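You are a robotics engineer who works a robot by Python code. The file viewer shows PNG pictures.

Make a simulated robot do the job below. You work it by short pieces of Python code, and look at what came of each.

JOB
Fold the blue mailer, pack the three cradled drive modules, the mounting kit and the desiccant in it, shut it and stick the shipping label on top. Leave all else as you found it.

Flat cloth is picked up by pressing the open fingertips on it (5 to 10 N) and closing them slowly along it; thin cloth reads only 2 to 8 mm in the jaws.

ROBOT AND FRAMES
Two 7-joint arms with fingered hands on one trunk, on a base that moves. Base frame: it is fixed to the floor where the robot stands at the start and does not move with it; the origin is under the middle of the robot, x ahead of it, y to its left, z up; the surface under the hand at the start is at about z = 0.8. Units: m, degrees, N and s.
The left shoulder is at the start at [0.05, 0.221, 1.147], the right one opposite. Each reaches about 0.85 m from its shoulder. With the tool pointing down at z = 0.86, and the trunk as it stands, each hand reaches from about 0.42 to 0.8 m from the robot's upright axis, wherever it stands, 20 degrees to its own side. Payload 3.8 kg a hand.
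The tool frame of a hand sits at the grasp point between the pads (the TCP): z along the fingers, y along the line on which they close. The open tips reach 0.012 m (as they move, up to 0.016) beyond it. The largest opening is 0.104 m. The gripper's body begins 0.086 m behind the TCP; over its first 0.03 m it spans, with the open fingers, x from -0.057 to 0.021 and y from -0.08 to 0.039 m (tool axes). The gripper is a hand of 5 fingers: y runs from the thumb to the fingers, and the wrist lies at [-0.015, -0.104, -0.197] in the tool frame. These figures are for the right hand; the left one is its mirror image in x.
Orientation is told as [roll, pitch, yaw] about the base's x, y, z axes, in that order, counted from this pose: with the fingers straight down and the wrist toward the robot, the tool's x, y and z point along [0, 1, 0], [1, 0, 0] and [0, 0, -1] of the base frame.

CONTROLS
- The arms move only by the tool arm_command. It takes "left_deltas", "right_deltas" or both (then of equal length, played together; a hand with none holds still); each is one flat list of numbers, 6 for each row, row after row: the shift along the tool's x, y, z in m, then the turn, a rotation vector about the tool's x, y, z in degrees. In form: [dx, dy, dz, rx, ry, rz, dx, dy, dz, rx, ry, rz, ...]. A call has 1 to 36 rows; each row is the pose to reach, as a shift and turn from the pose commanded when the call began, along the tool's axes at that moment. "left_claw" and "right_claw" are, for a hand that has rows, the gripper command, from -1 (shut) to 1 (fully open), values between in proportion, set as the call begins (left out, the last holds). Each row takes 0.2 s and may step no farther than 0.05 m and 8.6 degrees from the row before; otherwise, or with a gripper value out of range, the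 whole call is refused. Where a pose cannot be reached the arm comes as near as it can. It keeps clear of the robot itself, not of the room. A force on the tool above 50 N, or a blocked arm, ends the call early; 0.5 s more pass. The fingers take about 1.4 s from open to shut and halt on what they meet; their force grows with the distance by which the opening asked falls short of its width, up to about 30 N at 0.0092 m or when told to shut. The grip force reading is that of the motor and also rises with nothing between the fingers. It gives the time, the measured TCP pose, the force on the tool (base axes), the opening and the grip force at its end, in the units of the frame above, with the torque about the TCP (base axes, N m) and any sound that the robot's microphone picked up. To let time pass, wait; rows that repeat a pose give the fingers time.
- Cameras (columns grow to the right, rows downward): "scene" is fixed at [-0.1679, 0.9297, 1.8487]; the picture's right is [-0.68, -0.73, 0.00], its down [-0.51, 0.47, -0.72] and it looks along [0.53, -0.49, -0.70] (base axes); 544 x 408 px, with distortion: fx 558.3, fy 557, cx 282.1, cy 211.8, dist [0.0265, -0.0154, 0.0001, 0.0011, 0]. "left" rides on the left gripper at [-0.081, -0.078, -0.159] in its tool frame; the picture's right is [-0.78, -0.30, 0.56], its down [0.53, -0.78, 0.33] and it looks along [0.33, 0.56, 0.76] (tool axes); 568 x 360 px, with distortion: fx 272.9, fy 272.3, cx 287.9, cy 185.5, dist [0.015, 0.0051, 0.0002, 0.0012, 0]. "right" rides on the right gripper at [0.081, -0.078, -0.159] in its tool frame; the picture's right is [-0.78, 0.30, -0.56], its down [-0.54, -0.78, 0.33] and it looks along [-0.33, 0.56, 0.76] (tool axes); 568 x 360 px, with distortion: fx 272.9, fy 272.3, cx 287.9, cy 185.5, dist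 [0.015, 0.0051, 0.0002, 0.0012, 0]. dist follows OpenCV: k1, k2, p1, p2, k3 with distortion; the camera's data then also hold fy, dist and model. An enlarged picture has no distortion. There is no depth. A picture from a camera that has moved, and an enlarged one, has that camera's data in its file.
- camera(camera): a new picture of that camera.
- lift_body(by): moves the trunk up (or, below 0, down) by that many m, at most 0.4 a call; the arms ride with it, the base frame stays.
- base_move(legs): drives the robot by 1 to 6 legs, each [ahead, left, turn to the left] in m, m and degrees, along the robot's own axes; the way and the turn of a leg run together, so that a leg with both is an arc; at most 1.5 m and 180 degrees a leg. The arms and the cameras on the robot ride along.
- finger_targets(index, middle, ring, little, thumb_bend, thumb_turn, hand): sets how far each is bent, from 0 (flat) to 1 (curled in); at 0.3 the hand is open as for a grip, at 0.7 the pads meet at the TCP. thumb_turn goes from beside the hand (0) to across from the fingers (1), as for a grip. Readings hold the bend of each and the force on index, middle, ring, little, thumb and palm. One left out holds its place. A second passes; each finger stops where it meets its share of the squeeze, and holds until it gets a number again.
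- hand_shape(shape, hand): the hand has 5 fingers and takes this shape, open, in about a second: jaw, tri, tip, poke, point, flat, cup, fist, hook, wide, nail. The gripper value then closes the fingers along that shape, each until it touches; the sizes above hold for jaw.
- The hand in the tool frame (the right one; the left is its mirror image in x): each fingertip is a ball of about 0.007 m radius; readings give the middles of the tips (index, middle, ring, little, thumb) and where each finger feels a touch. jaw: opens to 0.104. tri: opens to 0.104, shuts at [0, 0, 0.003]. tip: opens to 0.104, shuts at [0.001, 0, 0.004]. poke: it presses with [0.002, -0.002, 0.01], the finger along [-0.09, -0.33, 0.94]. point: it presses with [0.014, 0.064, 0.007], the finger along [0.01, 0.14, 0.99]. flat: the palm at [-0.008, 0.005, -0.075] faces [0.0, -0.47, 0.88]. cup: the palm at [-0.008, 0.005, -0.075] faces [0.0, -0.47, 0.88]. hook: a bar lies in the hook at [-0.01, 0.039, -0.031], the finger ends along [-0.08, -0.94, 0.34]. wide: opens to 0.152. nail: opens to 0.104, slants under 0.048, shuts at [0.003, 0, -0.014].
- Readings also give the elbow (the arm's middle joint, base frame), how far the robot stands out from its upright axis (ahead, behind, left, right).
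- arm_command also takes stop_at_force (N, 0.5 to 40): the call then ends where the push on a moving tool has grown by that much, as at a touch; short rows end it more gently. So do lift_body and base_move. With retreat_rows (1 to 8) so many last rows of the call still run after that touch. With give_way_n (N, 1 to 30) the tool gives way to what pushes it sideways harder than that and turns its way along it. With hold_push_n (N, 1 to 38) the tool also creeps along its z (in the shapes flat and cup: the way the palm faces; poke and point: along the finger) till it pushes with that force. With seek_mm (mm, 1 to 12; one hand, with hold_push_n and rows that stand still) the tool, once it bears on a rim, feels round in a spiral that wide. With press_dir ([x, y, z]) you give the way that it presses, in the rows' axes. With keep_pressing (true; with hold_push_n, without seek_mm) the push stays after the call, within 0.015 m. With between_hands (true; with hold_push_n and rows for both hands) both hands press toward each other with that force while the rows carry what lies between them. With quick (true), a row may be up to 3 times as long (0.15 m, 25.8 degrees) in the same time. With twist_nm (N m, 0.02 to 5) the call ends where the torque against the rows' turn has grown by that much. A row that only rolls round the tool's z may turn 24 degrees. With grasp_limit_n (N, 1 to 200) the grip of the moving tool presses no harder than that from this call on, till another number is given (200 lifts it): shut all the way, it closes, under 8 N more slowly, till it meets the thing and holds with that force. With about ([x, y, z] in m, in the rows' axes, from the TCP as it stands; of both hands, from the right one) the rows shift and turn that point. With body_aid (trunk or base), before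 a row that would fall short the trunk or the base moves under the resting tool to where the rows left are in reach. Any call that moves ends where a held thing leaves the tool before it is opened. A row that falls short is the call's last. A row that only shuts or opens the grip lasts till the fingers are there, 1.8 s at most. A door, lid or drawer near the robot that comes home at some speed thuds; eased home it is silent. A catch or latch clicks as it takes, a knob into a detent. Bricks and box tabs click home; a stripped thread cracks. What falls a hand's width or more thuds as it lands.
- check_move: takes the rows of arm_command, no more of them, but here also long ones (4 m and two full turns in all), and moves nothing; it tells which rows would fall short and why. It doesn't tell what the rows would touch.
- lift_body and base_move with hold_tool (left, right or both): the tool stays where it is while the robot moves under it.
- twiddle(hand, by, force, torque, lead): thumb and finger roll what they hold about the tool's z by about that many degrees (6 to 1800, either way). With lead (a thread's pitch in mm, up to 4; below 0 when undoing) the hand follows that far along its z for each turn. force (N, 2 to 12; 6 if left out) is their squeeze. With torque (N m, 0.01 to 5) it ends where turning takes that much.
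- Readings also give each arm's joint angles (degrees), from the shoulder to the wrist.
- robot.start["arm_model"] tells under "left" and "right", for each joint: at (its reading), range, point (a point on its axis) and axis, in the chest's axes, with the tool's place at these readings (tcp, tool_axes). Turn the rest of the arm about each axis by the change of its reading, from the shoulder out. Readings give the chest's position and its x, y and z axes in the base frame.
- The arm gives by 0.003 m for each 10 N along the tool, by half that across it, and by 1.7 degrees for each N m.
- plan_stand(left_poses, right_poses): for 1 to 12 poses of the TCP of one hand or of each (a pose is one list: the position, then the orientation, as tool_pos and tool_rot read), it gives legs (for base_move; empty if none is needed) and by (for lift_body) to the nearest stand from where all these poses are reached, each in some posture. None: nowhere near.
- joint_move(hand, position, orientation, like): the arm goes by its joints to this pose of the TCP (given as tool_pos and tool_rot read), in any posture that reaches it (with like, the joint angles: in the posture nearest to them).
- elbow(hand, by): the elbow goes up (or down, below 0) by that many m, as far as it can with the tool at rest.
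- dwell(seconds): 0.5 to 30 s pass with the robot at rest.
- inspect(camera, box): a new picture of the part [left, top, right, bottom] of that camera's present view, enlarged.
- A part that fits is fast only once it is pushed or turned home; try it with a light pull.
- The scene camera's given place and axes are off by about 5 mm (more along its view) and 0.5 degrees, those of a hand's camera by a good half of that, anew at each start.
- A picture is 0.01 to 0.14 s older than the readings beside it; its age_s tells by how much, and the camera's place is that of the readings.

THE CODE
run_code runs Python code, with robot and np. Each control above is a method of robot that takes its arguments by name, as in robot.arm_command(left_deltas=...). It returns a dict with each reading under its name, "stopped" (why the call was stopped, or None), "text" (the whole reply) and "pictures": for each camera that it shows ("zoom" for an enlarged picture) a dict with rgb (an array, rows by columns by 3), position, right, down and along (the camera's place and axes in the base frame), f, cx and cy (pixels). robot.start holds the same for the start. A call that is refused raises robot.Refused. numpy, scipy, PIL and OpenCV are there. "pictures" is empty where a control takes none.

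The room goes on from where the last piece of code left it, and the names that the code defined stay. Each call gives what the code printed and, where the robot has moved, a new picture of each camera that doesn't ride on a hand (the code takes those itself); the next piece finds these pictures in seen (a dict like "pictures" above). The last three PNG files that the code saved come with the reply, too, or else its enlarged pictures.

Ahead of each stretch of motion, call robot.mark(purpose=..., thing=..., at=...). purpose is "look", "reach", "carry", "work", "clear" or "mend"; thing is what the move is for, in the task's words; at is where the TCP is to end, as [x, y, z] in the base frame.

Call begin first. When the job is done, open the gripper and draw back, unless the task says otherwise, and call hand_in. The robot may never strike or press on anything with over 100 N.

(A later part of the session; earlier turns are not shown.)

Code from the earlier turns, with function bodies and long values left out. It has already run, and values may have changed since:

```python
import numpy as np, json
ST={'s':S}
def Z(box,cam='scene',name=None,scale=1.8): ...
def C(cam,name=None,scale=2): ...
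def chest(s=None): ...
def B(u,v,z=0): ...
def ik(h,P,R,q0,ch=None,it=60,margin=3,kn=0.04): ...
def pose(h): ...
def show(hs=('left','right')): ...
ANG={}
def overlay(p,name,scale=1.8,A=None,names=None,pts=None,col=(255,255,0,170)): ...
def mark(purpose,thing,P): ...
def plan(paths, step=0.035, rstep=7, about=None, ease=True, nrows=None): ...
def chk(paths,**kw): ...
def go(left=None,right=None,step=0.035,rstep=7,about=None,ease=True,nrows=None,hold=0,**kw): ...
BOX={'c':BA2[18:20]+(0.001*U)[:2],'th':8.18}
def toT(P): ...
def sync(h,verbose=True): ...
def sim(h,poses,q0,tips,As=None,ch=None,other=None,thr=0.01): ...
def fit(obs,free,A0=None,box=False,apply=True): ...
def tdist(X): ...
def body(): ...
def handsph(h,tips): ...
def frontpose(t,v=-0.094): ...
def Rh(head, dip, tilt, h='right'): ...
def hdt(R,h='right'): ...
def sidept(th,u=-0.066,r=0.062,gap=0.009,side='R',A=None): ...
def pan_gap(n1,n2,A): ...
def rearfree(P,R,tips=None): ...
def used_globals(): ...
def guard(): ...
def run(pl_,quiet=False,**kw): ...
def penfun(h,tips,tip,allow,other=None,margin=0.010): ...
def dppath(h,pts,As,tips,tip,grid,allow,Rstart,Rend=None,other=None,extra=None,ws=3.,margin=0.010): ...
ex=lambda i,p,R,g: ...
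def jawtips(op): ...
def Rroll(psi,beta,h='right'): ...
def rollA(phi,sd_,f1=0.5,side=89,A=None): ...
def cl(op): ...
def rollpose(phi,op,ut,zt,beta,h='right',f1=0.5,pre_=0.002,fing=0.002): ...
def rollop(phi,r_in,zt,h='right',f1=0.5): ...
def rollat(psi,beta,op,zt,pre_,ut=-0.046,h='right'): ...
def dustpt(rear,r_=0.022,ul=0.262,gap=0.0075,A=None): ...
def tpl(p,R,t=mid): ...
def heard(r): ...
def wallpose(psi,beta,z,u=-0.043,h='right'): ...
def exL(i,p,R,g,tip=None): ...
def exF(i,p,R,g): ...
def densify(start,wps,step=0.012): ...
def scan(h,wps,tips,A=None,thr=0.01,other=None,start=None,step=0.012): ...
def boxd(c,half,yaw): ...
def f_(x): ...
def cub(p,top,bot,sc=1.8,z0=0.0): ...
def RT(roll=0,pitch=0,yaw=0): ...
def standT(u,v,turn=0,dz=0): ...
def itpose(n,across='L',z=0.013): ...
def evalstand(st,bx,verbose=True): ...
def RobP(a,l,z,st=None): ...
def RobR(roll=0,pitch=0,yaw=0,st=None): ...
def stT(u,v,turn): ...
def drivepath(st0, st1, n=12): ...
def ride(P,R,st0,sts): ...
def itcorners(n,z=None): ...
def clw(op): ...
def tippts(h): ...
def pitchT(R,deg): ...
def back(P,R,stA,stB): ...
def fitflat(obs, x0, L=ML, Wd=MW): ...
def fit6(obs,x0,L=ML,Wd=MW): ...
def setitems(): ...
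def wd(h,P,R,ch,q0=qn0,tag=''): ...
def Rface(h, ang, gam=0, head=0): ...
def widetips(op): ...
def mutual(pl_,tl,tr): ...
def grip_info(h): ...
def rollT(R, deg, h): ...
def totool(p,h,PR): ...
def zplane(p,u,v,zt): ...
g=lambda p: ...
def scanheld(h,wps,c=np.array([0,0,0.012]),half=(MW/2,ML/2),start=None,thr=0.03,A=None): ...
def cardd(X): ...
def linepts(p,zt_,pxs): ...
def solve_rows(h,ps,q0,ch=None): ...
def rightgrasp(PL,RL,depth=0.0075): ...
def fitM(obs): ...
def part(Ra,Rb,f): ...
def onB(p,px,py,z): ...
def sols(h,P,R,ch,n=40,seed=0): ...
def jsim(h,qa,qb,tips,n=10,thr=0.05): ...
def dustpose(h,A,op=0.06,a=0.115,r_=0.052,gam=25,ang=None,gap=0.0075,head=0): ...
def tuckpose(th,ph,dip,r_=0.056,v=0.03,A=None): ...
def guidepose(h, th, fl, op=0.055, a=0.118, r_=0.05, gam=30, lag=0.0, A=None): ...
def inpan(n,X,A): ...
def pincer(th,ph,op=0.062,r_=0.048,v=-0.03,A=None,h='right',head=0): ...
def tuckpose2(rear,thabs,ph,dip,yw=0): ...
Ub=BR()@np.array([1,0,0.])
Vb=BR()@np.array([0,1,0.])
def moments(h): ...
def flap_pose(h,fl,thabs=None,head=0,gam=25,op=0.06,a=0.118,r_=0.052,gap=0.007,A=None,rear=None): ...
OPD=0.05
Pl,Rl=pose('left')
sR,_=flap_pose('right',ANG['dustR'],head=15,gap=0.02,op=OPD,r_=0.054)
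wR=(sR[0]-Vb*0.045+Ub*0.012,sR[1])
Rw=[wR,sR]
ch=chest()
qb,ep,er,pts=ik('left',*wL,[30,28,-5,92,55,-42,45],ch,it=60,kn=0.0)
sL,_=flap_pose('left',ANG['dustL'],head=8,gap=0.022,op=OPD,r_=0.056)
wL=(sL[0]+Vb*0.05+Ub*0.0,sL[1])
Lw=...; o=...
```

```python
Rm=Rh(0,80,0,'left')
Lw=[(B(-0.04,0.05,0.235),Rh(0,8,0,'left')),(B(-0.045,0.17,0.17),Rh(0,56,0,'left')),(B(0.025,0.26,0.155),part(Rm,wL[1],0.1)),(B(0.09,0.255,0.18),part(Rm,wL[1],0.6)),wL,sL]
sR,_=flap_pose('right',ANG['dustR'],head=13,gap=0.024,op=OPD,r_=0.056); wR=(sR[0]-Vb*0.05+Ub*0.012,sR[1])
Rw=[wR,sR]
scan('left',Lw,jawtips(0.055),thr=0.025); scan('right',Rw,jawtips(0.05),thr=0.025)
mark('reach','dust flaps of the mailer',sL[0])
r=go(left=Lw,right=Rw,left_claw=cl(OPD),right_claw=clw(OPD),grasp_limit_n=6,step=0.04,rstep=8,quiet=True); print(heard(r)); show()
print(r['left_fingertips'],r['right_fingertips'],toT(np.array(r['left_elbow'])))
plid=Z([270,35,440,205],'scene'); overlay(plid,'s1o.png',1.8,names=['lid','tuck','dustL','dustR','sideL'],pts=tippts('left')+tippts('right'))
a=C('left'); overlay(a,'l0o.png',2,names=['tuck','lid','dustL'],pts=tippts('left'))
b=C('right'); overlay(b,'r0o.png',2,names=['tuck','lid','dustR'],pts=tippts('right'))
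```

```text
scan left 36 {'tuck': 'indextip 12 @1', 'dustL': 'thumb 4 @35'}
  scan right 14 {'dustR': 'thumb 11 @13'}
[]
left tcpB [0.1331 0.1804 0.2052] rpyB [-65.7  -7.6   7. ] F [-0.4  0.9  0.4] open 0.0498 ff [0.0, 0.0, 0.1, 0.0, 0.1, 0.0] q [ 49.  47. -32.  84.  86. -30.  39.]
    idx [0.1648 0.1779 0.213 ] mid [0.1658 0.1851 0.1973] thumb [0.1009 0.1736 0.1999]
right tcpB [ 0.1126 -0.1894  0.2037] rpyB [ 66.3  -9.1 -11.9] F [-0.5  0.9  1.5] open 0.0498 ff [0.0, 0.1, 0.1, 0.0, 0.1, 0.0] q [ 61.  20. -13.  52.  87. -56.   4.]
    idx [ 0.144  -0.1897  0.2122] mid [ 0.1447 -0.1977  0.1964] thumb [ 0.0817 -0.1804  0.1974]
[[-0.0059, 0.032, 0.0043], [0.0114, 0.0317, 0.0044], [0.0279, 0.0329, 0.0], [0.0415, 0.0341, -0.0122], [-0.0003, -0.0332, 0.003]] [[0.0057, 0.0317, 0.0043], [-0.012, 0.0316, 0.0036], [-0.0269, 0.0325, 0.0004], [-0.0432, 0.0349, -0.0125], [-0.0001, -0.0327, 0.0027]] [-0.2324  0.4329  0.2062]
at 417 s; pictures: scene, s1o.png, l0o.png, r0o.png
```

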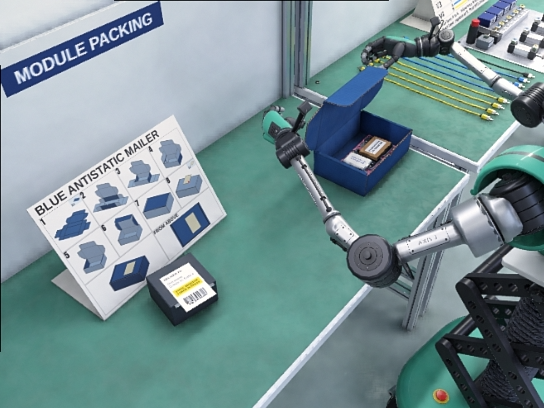

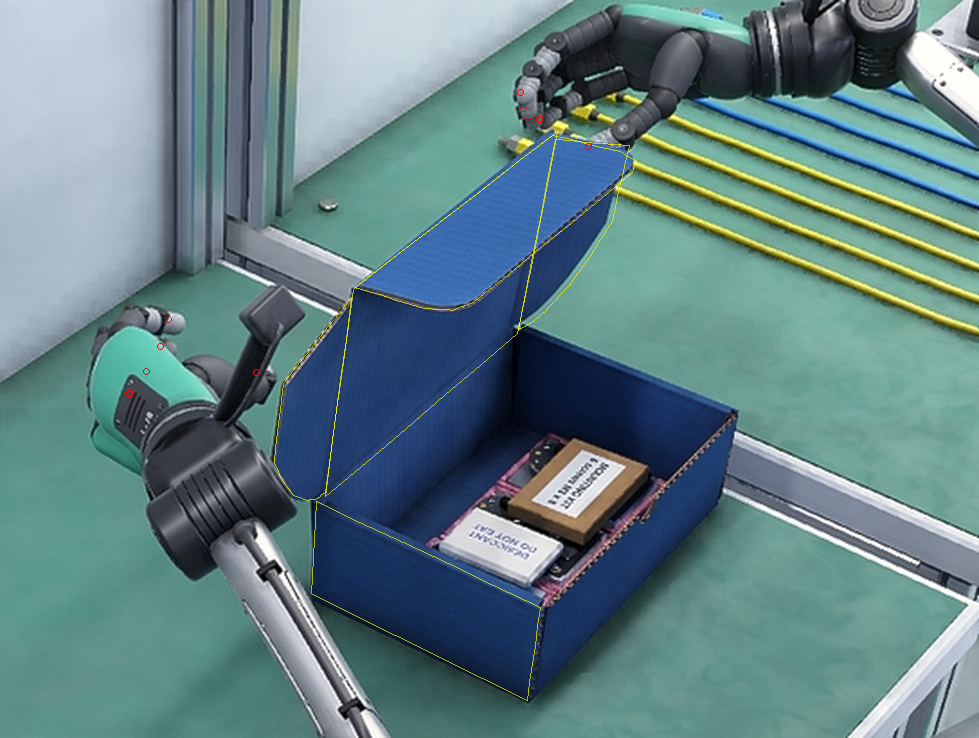

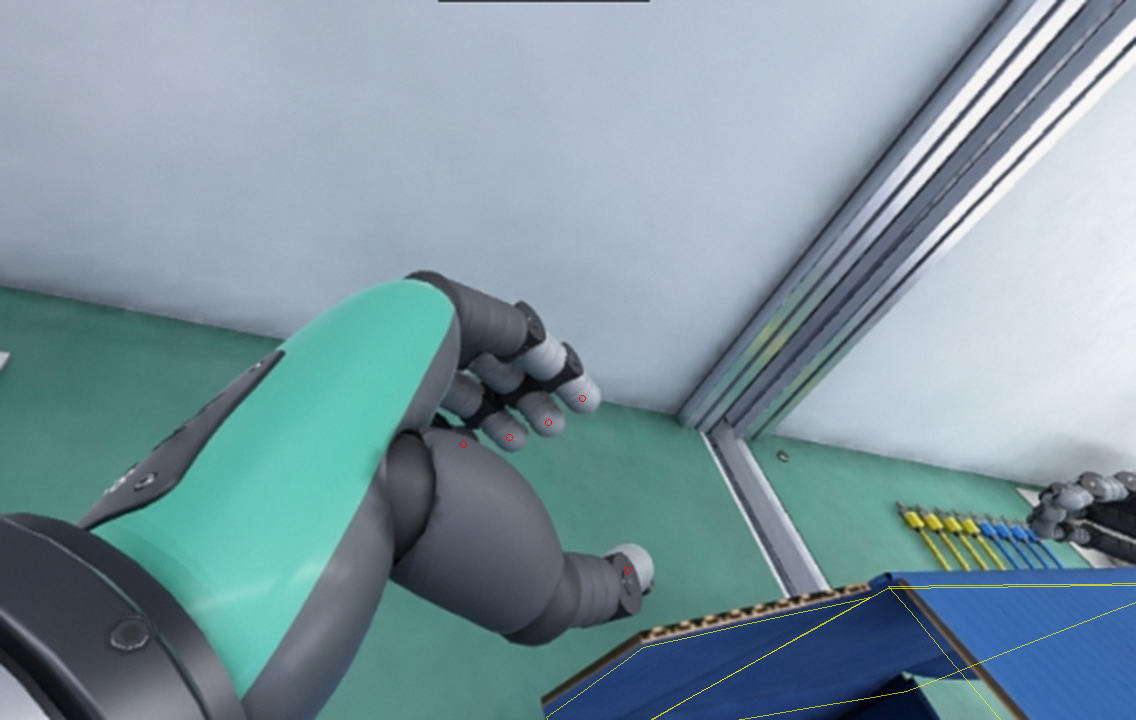

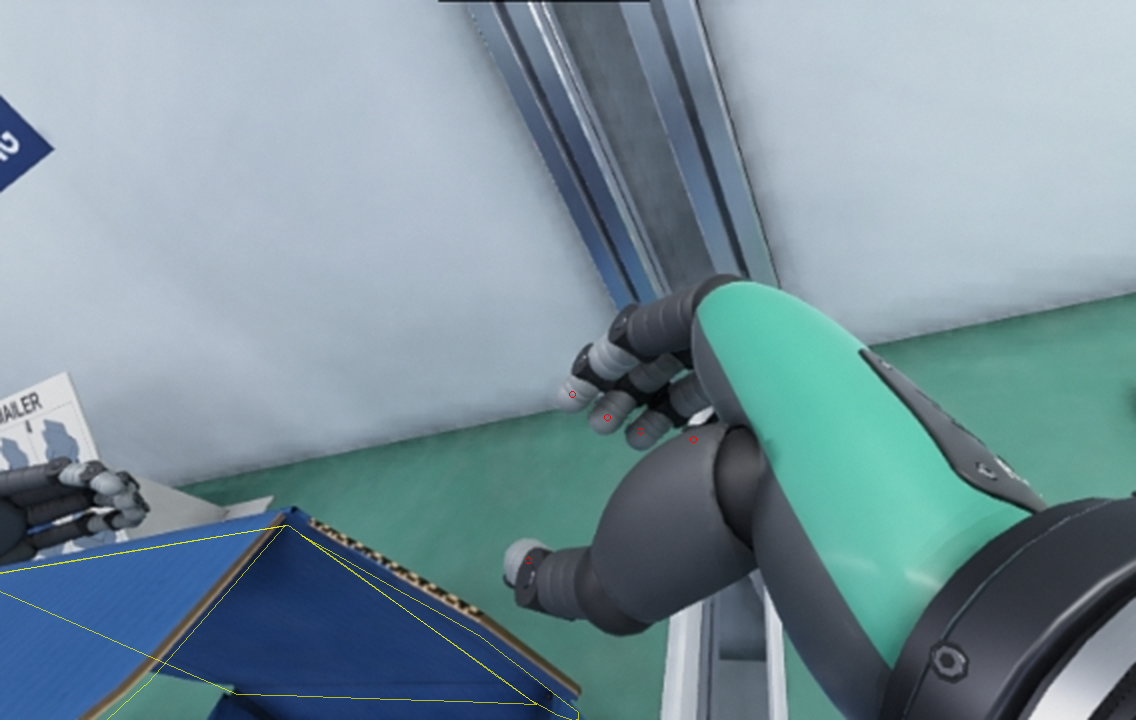

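```python
HO={'left':Ub*0.003,'right':Ub*0.005}
def fp(h,*a,**k): (P,R),A=flap_pose(h,*a,op=OPD,**k); return (P+HO[h],R),A
SL=[fp('left',8,head=8,r_=0.054),fp('left',30,head=8,r_=0.053),fp('left',55,head=6,r_=0.051),fp('left',80,head=2,r_=0.048),fp('left',95,head=-2,r_=0.047),fp('left',110,head=-6,r_=0.047)]
SR=[fp('right',26,head=13,r_=0.054),fp('right',42,head=12,r_=0.053),fp('right',60,head=9,r_=0.051),fp('right',80,head=4,r_=0.048),fp('right',95,head=0,r_=0.047),fp('right',110,head=-3,r_=0.047)]
sim('left',[s[0] for s in SL],ST['s']['left_joint angles'],jawtips(OPD),As=[s[1] for s in SL],thr=0.012)
sim('right',[s[0] for s in SR],ST['s']['right_joint angles'],jawtips(OPD),As=[s[1] for s in SR],thr=0.012)
sync('left',False); sync('right',False)
ck=chk({'left':[s[0] for s in SL],'right':[s[0] for s in SR]},step=0.015,rstep=5)
if 'every row' in ck['text']:
    mark('work','dust flaps of the mailer',SL[-1][0][0])
    r=go(left=[s[0] for s in SL],right=[s[0] for s in SR],step=0.015,rstep=5,quiet=True); print(heard(r)); show()
    ANG.update(dustL=110,dustR=110)
plid=Z([270,35,440,205],'scene'); overlay(plid,'s1o.png',1.8,names=['lid','tuck','dustL','dustR','sideL'],pts=tippts('left')+tippts('right'))
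a=C('left'); overlay(a,'l0o.png',2,names=['tuck','lid','dustL','dustR'],pts=tippts('left'))
b=C('right'); overlay(b,'r0o.png',2,names=['tuck','lid','dustR','dustL'],pts=tippts('right'))
```

```text
0 q[ 46  51 -32  90  83 -28  45] e0.000/0 w[-0.02  0.35  0.26] left dustL:thumb -4
    1 q[ 43  54 -32  96  79 -26  51] e0.000/0 w[-0.04  0.35  0.26] left dustL:thumb 1
    2 q[ 42  54 -32  99  77 -27  54] e0.000/0 w[-0.05  0.34  0.26] left dustL:thumbtip 2
    3 q[ 44  52 -34  98  81 -30  51] e0.000/0 w[-0.05  0.32  0.26] left dustL:thumbtip 1
    4 q[ 47  49 -35  95  86 -34  45] e0.000/0 w[-0.04  0.31  0.26] left lid:indextip 11; dustL:thumbtip -0
    5 q[ 50  46 -35  91  89 -38  41] e0.000/0 w[-0.02  0.31  0.26] left lid:indextip 11; dustL:thumbtip -1
    0 q[ 56  22 -13  60  87 -54   8] e0.000/0 w[-0.05 -0.34  0.25] right dustR:thumb 0
    1 q[ 54  23 -14  65  87 -54  11] e0.000/0 w[-0.06 -0.34  0.25] right dustR:thumbtip 4
    2 q[ 54  24 -16  66  88 -56  12] e0.000/0 w[-0.06 -0.33  0.25] right dustR:thumbtip 2
    3 q[ 56  23 -18  64  90 -60  11] e0.000/0 w[-0.05 -0.32  0.26] right dustR:thumbtip 1
    4 q[ 59  22 -20  60  91 -63  10] e0.000/0 w[-0.04 -0.31  0.26] right dustR:thumbtip -0
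    5 q[ 61  21 -22  57  92 -64   9] e0.000/0 w[-0.03 -0.3   0.26] right dustR:thumbtip -2
CHECK 9 every row is in reach
left fingertips at the last pose, as now bent (base frame): [[0.68, -0.011, 1.002], [0.68, -0.004, 0.986], [0.681, 0.007, 0.973], [0.681, 0.023, 0.965], [0.615, -0.012, 0.995]]
right fingertips at the last pose, as now bent (base frame): [[0.713, -0.216, 1.002], [0.715, -0.223, 0.987], [0.718, -0.233, 0.974], [0.724, -0.25, 0.965], [0.65, -0.232, 0.994]]
[]
left tcpB [0.0656 0.1113 0.1965] rpyB [-64.7  -1.3  -5.3] F [ 0.7 -0.3  0.7] open 0.0503 ff [0.0, 0.1, 0.0, 0.0, 0.1, 0.0] q [ 50.  46. -36.  91.  89. -38.  41.]
    idx [0.0968 0.1019 0.2007] mid [0.0975 0.1092 0.185 ] thumb [0.0323 0.1115 0.1947]
right tcpB [ 0.0675 -0.1139  0.1958] rpyB [64.8 -3.1  2.9] F [1.5 1.4 1. ] open 0.0495 ff [0.0, 0.1, 0.1, 0.0, 1.7, 0.0] q [ 61.  19. -19.  57.  89. -66.   8.]
    idx [ 0.0986 -0.106   0.2008] mid [ 0.0998 -0.1141  0.1851] thumb [ 0.0348 -0.1123  0.1934]
at 420 s; pictures: scene, s1o.png, l0o.png, r0o.png
```

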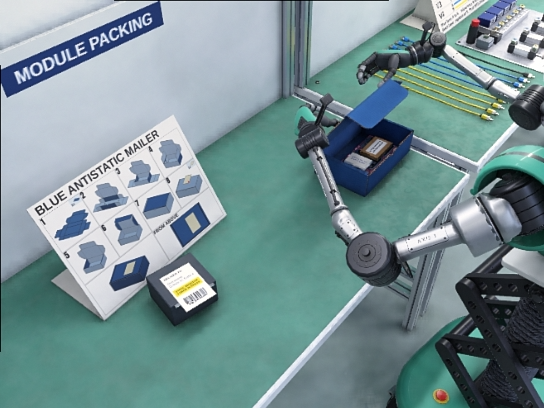

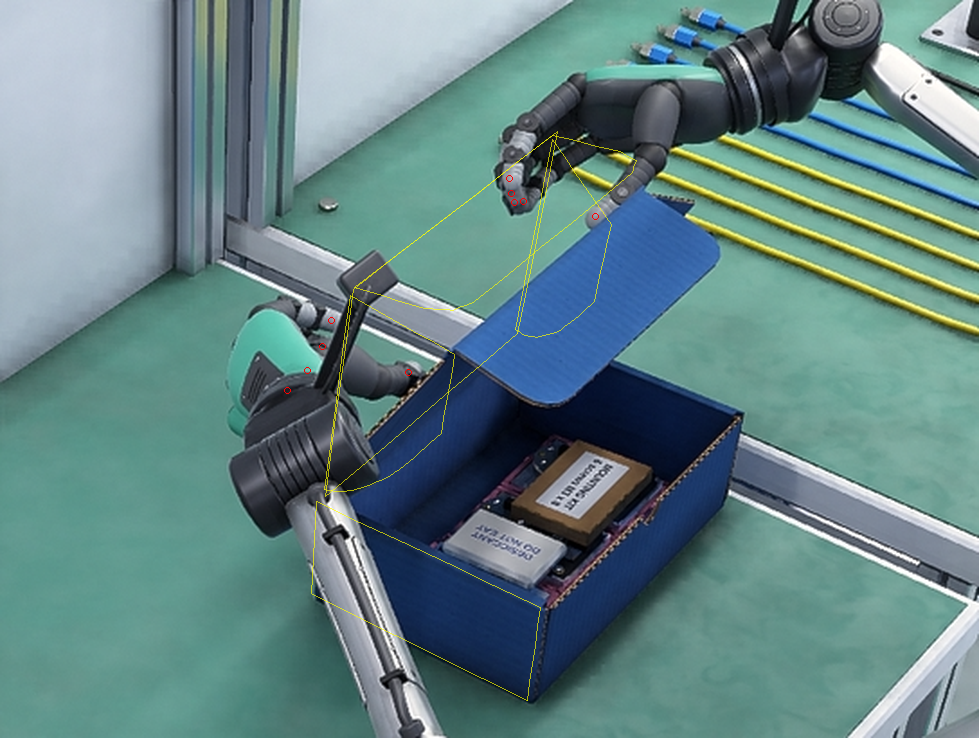

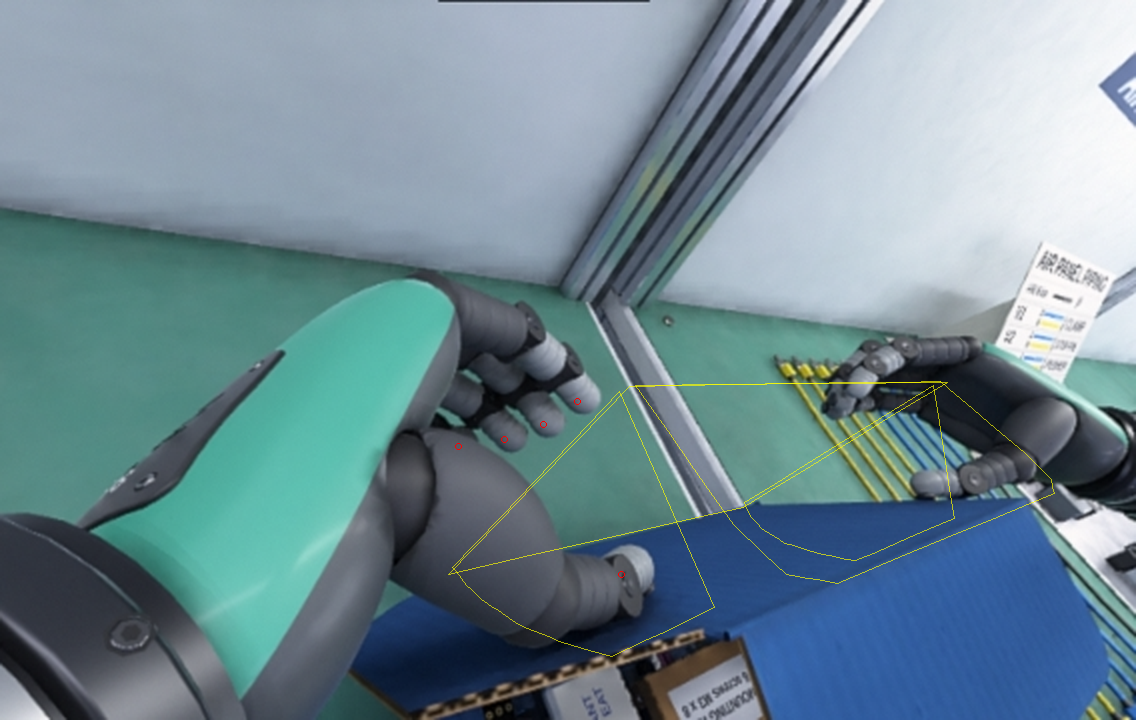

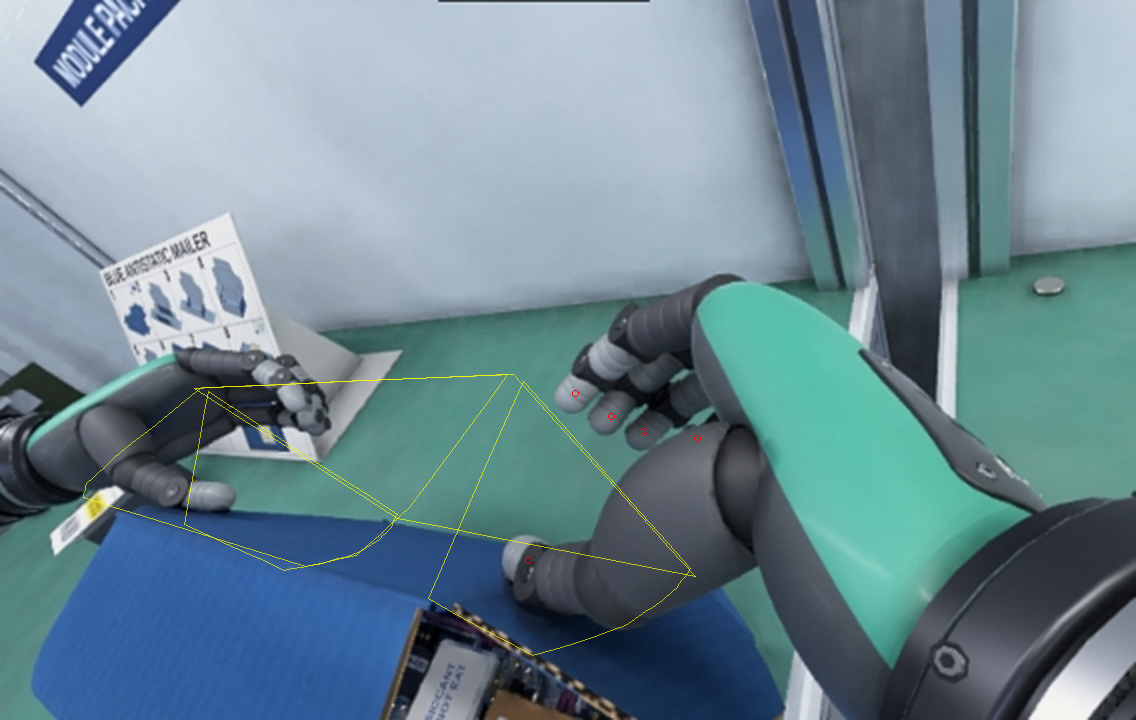

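```python
import inspect
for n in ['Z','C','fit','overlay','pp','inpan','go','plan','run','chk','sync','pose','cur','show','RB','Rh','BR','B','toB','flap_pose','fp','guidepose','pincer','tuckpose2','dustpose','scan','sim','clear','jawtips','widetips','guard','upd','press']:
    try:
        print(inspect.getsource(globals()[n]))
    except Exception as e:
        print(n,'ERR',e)
print(ANG,BOX)
```

```text
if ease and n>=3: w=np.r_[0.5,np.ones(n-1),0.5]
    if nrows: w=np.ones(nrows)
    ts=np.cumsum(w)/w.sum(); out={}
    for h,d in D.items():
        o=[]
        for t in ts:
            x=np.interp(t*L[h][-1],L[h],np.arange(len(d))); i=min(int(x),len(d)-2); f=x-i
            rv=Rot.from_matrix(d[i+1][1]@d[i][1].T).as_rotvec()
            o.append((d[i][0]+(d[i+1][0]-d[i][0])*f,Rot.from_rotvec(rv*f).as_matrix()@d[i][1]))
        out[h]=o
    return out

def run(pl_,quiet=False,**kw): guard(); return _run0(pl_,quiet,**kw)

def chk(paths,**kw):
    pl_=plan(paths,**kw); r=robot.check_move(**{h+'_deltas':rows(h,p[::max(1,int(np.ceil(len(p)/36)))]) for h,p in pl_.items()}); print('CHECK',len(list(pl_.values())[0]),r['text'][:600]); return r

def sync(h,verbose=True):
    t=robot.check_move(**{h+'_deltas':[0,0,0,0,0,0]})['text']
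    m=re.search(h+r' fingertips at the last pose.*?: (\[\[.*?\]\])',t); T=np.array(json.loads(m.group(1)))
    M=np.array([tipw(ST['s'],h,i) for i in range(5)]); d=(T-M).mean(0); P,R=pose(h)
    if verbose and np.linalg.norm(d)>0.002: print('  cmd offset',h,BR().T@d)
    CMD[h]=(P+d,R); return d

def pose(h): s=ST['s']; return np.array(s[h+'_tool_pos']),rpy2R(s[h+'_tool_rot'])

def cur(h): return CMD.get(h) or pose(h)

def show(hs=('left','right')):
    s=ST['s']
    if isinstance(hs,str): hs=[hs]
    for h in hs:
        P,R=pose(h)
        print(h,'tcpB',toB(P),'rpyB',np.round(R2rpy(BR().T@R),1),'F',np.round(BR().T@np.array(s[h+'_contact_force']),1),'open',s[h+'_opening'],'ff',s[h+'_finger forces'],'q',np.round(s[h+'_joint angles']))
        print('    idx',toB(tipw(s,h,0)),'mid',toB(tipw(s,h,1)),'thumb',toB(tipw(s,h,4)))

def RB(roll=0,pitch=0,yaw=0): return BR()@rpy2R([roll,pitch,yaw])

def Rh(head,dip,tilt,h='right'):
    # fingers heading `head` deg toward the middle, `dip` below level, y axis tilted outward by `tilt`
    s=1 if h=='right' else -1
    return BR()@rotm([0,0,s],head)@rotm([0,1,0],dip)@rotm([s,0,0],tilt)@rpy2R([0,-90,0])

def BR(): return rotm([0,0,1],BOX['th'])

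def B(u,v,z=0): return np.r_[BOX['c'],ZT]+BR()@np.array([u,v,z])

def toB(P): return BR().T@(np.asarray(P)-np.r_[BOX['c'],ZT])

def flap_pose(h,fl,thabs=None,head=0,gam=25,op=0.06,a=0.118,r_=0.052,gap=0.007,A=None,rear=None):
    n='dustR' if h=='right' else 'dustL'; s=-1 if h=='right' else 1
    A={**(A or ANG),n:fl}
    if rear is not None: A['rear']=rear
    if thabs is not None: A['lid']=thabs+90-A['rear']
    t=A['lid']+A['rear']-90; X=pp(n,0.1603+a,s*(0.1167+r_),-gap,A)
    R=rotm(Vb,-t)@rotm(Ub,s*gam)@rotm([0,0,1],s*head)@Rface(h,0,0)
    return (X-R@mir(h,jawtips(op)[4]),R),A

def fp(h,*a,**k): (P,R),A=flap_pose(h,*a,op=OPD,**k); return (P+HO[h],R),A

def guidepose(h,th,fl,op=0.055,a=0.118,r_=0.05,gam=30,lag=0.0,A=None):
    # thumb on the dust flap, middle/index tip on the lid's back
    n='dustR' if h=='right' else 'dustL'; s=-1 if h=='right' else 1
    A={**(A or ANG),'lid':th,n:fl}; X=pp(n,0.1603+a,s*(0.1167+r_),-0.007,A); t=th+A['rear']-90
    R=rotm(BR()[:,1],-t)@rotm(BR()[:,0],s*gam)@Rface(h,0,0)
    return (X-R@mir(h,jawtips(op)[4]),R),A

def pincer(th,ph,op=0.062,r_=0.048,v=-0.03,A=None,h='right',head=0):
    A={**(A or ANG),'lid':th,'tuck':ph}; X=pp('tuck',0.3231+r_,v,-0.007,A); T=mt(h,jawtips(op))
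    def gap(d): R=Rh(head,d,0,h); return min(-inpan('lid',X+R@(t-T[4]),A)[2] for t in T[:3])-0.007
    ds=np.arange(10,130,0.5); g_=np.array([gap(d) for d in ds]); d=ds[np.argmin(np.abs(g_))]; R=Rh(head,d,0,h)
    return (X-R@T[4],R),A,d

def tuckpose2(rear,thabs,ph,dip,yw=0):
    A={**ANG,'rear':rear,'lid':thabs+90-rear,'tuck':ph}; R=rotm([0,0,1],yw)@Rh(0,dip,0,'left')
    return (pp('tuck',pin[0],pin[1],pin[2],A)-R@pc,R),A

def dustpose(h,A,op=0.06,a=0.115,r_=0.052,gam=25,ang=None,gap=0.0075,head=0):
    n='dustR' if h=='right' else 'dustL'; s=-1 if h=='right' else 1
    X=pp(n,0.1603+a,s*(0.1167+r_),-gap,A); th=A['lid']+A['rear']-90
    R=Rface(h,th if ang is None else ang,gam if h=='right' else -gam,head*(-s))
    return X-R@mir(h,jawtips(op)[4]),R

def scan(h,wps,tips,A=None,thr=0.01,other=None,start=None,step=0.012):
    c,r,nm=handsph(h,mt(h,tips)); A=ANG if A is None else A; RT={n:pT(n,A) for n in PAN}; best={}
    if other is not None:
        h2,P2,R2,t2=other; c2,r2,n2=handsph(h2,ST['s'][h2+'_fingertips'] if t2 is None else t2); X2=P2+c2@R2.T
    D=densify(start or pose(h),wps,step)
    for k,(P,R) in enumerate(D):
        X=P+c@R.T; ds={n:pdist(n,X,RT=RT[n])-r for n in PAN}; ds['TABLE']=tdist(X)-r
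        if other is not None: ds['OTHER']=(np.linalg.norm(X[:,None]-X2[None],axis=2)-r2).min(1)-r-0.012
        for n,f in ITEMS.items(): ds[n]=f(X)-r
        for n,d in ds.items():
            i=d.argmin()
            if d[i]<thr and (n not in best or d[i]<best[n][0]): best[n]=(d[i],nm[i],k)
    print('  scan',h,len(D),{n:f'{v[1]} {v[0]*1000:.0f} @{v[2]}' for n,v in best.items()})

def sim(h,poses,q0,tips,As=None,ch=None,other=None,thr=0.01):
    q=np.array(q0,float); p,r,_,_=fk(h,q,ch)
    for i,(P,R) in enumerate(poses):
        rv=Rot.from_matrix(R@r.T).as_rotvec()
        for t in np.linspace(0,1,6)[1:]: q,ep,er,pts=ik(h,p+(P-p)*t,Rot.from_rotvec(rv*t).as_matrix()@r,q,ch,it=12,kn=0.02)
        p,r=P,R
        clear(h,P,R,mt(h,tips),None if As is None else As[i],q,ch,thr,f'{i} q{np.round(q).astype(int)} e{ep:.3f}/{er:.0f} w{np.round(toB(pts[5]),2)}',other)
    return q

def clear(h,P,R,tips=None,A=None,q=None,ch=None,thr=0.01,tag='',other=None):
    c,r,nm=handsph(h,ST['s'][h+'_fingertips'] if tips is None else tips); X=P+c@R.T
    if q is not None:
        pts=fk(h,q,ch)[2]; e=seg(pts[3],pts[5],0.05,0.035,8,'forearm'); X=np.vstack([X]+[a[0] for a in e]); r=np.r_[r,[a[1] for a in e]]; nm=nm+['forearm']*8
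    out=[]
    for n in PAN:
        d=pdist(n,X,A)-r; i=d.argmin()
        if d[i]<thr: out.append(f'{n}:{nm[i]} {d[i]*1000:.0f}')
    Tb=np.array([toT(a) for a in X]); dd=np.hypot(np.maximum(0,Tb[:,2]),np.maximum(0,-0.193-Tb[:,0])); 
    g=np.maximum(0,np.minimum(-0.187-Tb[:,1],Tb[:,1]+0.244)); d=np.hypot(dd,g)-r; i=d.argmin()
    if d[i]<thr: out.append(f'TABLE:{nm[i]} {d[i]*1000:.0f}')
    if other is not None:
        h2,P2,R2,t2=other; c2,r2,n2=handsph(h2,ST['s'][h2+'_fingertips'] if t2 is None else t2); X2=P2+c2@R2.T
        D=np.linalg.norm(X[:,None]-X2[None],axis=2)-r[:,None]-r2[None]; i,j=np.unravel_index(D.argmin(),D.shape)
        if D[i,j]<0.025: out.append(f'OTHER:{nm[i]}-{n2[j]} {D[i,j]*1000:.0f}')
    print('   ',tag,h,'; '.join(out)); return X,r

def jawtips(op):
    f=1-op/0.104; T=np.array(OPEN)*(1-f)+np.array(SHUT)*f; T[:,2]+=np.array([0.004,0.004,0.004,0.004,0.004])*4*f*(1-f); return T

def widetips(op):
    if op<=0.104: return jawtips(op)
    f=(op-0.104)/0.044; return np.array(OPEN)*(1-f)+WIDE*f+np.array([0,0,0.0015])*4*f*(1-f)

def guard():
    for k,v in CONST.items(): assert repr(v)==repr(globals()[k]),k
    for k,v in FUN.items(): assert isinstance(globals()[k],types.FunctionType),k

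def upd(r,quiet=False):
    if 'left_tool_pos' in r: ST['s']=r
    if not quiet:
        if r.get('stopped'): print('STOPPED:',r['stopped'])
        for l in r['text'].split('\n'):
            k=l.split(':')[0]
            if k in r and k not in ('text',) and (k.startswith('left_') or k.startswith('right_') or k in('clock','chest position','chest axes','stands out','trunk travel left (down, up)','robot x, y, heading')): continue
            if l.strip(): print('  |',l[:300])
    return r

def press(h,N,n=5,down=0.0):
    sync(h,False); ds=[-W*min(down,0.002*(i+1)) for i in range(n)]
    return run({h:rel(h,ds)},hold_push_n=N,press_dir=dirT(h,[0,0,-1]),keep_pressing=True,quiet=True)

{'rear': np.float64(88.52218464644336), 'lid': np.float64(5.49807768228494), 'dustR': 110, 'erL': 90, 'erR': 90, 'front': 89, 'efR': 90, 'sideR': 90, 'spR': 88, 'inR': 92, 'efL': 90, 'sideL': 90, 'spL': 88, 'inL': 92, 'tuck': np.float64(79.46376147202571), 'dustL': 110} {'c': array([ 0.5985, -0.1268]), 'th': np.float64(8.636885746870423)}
at 420 s; pictures: none, as the robot has not moved
```

```python
plid=Z([270,35,440,205],'scene','plid'); a=C('left','a'); b=C('right','b'); show()
```

```text
Traceback (most recent call last):
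  File "code260", line 1, in <module>
    plid=Z([270,35,440,205],'scene','plid'); a=C('left','a'); b=C('right','b'); show()
  File "code11", line 16, in Z
    def Z(box,cam='scene',name=None,scale=1.8): return fix(zoom(box,cam,name,scale),cam)
                                                           ~~~~^^^^^^^^^^^^^^^^^^^^
  File "code2", line 8, in zoom
    im.save(name)
    ~~~~~~~^^^^^^
ValueError: unknown file extension:
at 420 s; pictures: 983_zoom.png
```

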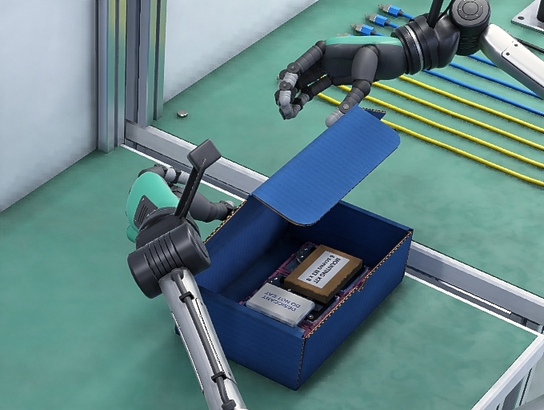

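```python
plid=Z([290,55,410,175],'scene','plid.png'); a=C('left','a.png'); b=C('right','b.png'); show(); print(plid['rgb'].shape)
```

```text
left tcpB [0.0656 0.1113 0.1965] rpyB [-64.7  -1.3  -5.3] F [ 0.7 -0.3  0.7] open 0.0503 ff [0.0, 0.1, 0.0, 0.0, 0.1, 0.0] q [ 50.  46. -36.  91.  89. -38.  41.]
    idx [0.0968 0.1019 0.2007] mid [0.0975 0.1092 0.185 ] thumb [0.0323 0.1115 0.1947]
right tcpB [ 0.0675 -0.1139  0.1958] rpyB [64.8 -3.1  2.9] F [1.5 1.4 1. ] open 0.0495 ff [0.0, 0.1, 0.1, 0.0, 1.7, 0.0] q [ 61.  19. -19.  57.  89. -66.   8.]
    idx [ 0.0986 -0.106   0.2008] mid [ 0.0998 -0.1141  0.1851] thumb [ 0.0348 -0.1123  0.1934]
(410, 544, 3)
at 420 s; pictures: plid.png, a.png, b.png
```

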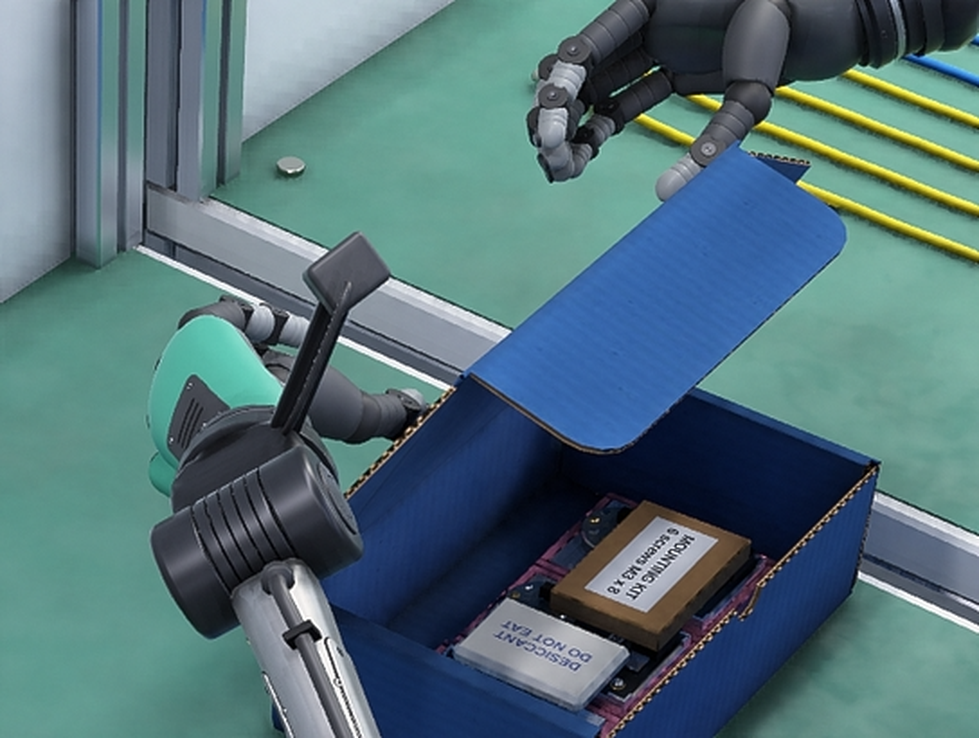

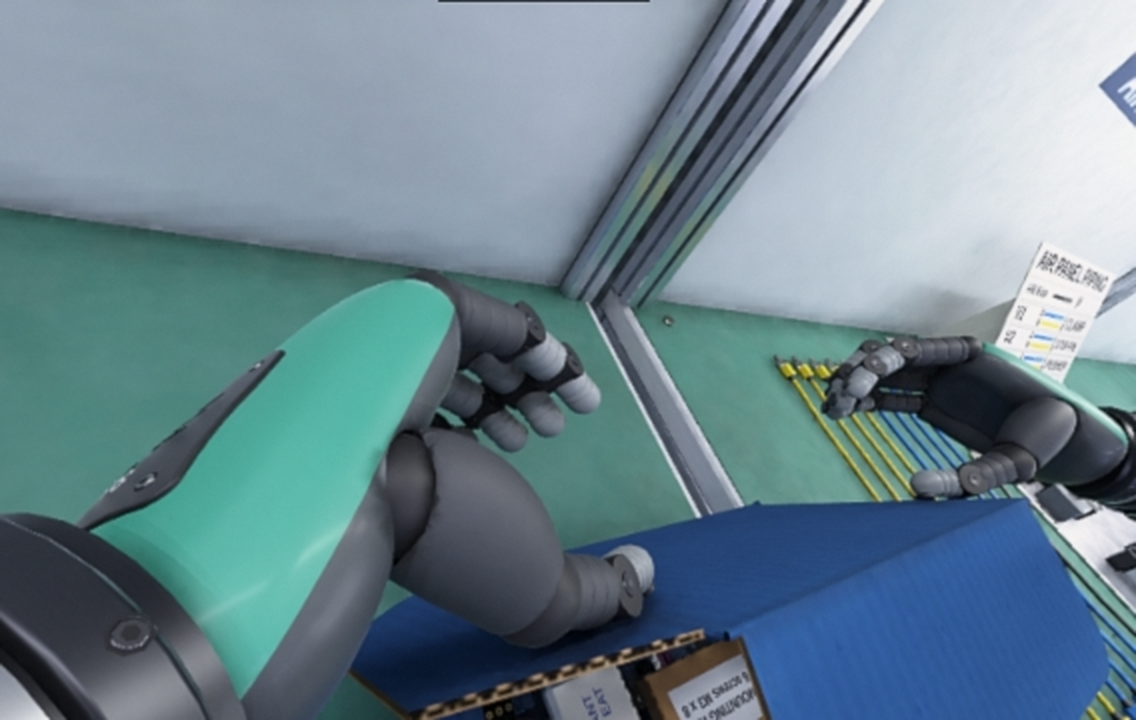

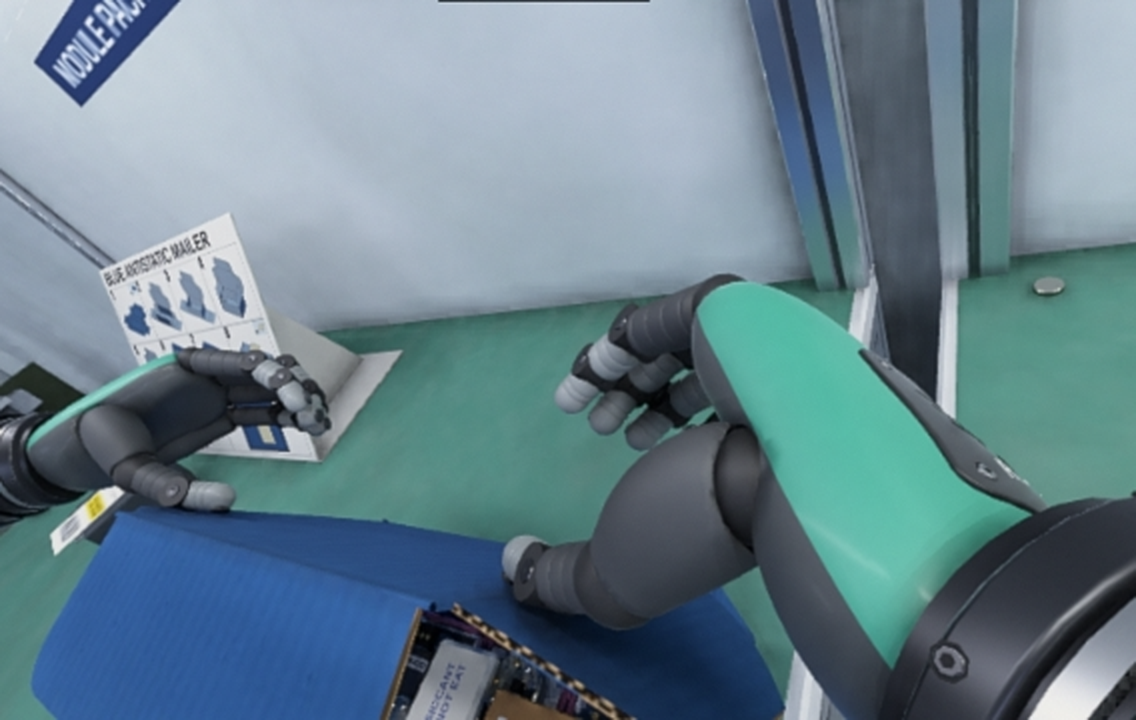

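```python
ANG.update(lid=35,dustL=10,dustR=20)
p0=Z([270,35,440,205],'scene','p0.png')
fit([(plid,1.8,[('lid',323.1,116.7,463,376,0),('lid',323.1,-116.7,738,144,0),('dustR',292.5,-185,809,165),('tuck',394.35,91.5,622,451,0),('tuck',394.35,-91.5,842,250,0),('front',-160.5,-124.7,877,466,0)]),
     (p0,1.8,[('sideL',-84.5,127.3,533,702,0),('sideL',-84.5,205.2,548,610,0),('sideR',-84.5,-205.2,744,415,0)]),
     (a,2,[('lid',323.1,-116.7,1025,500,0),('lid',323.1,116.7,738,638,0),('dustL',292.5,185,418,715)]),
     (b,2,[('lid',323.1,116.7,120,513,0),('lid',323.1,-116.7,428,607,0)])],['lid','tuck','dustL','dustR','rear'],box=True)
overlay(plid,'o1.png',1.8); overlay(a,'o2.png',2,names=['lid','tuck','dustL','dustR']); overlay(b,'o3.png',2,names=['lid','tuck','dustL','dustR']);
```

```text
{'lid': np.float64(21.1), 'tuck': np.float64(83.3), 'dustL': np.float64(-1.5), 'dustR': np.float64(20.7), 'rear': np.float64(94.5)} box (array([-0.0029, -0.0016]), np.float64(9.3)) res mm [-0.8 -1.2  0.2 -3.   2.4 -1.5  3.2 -1.2 -1.   2.2  1.2  0.6 -0.1  0.9 -1.1  0.4  0.1 -2.3 -2.8  1.2 -4.4 -0.6 -1.3  0.1 -2.4  0.7  2.1  0.8]
at 420 s; pictures: o1.png, o2.png, o3.png
```

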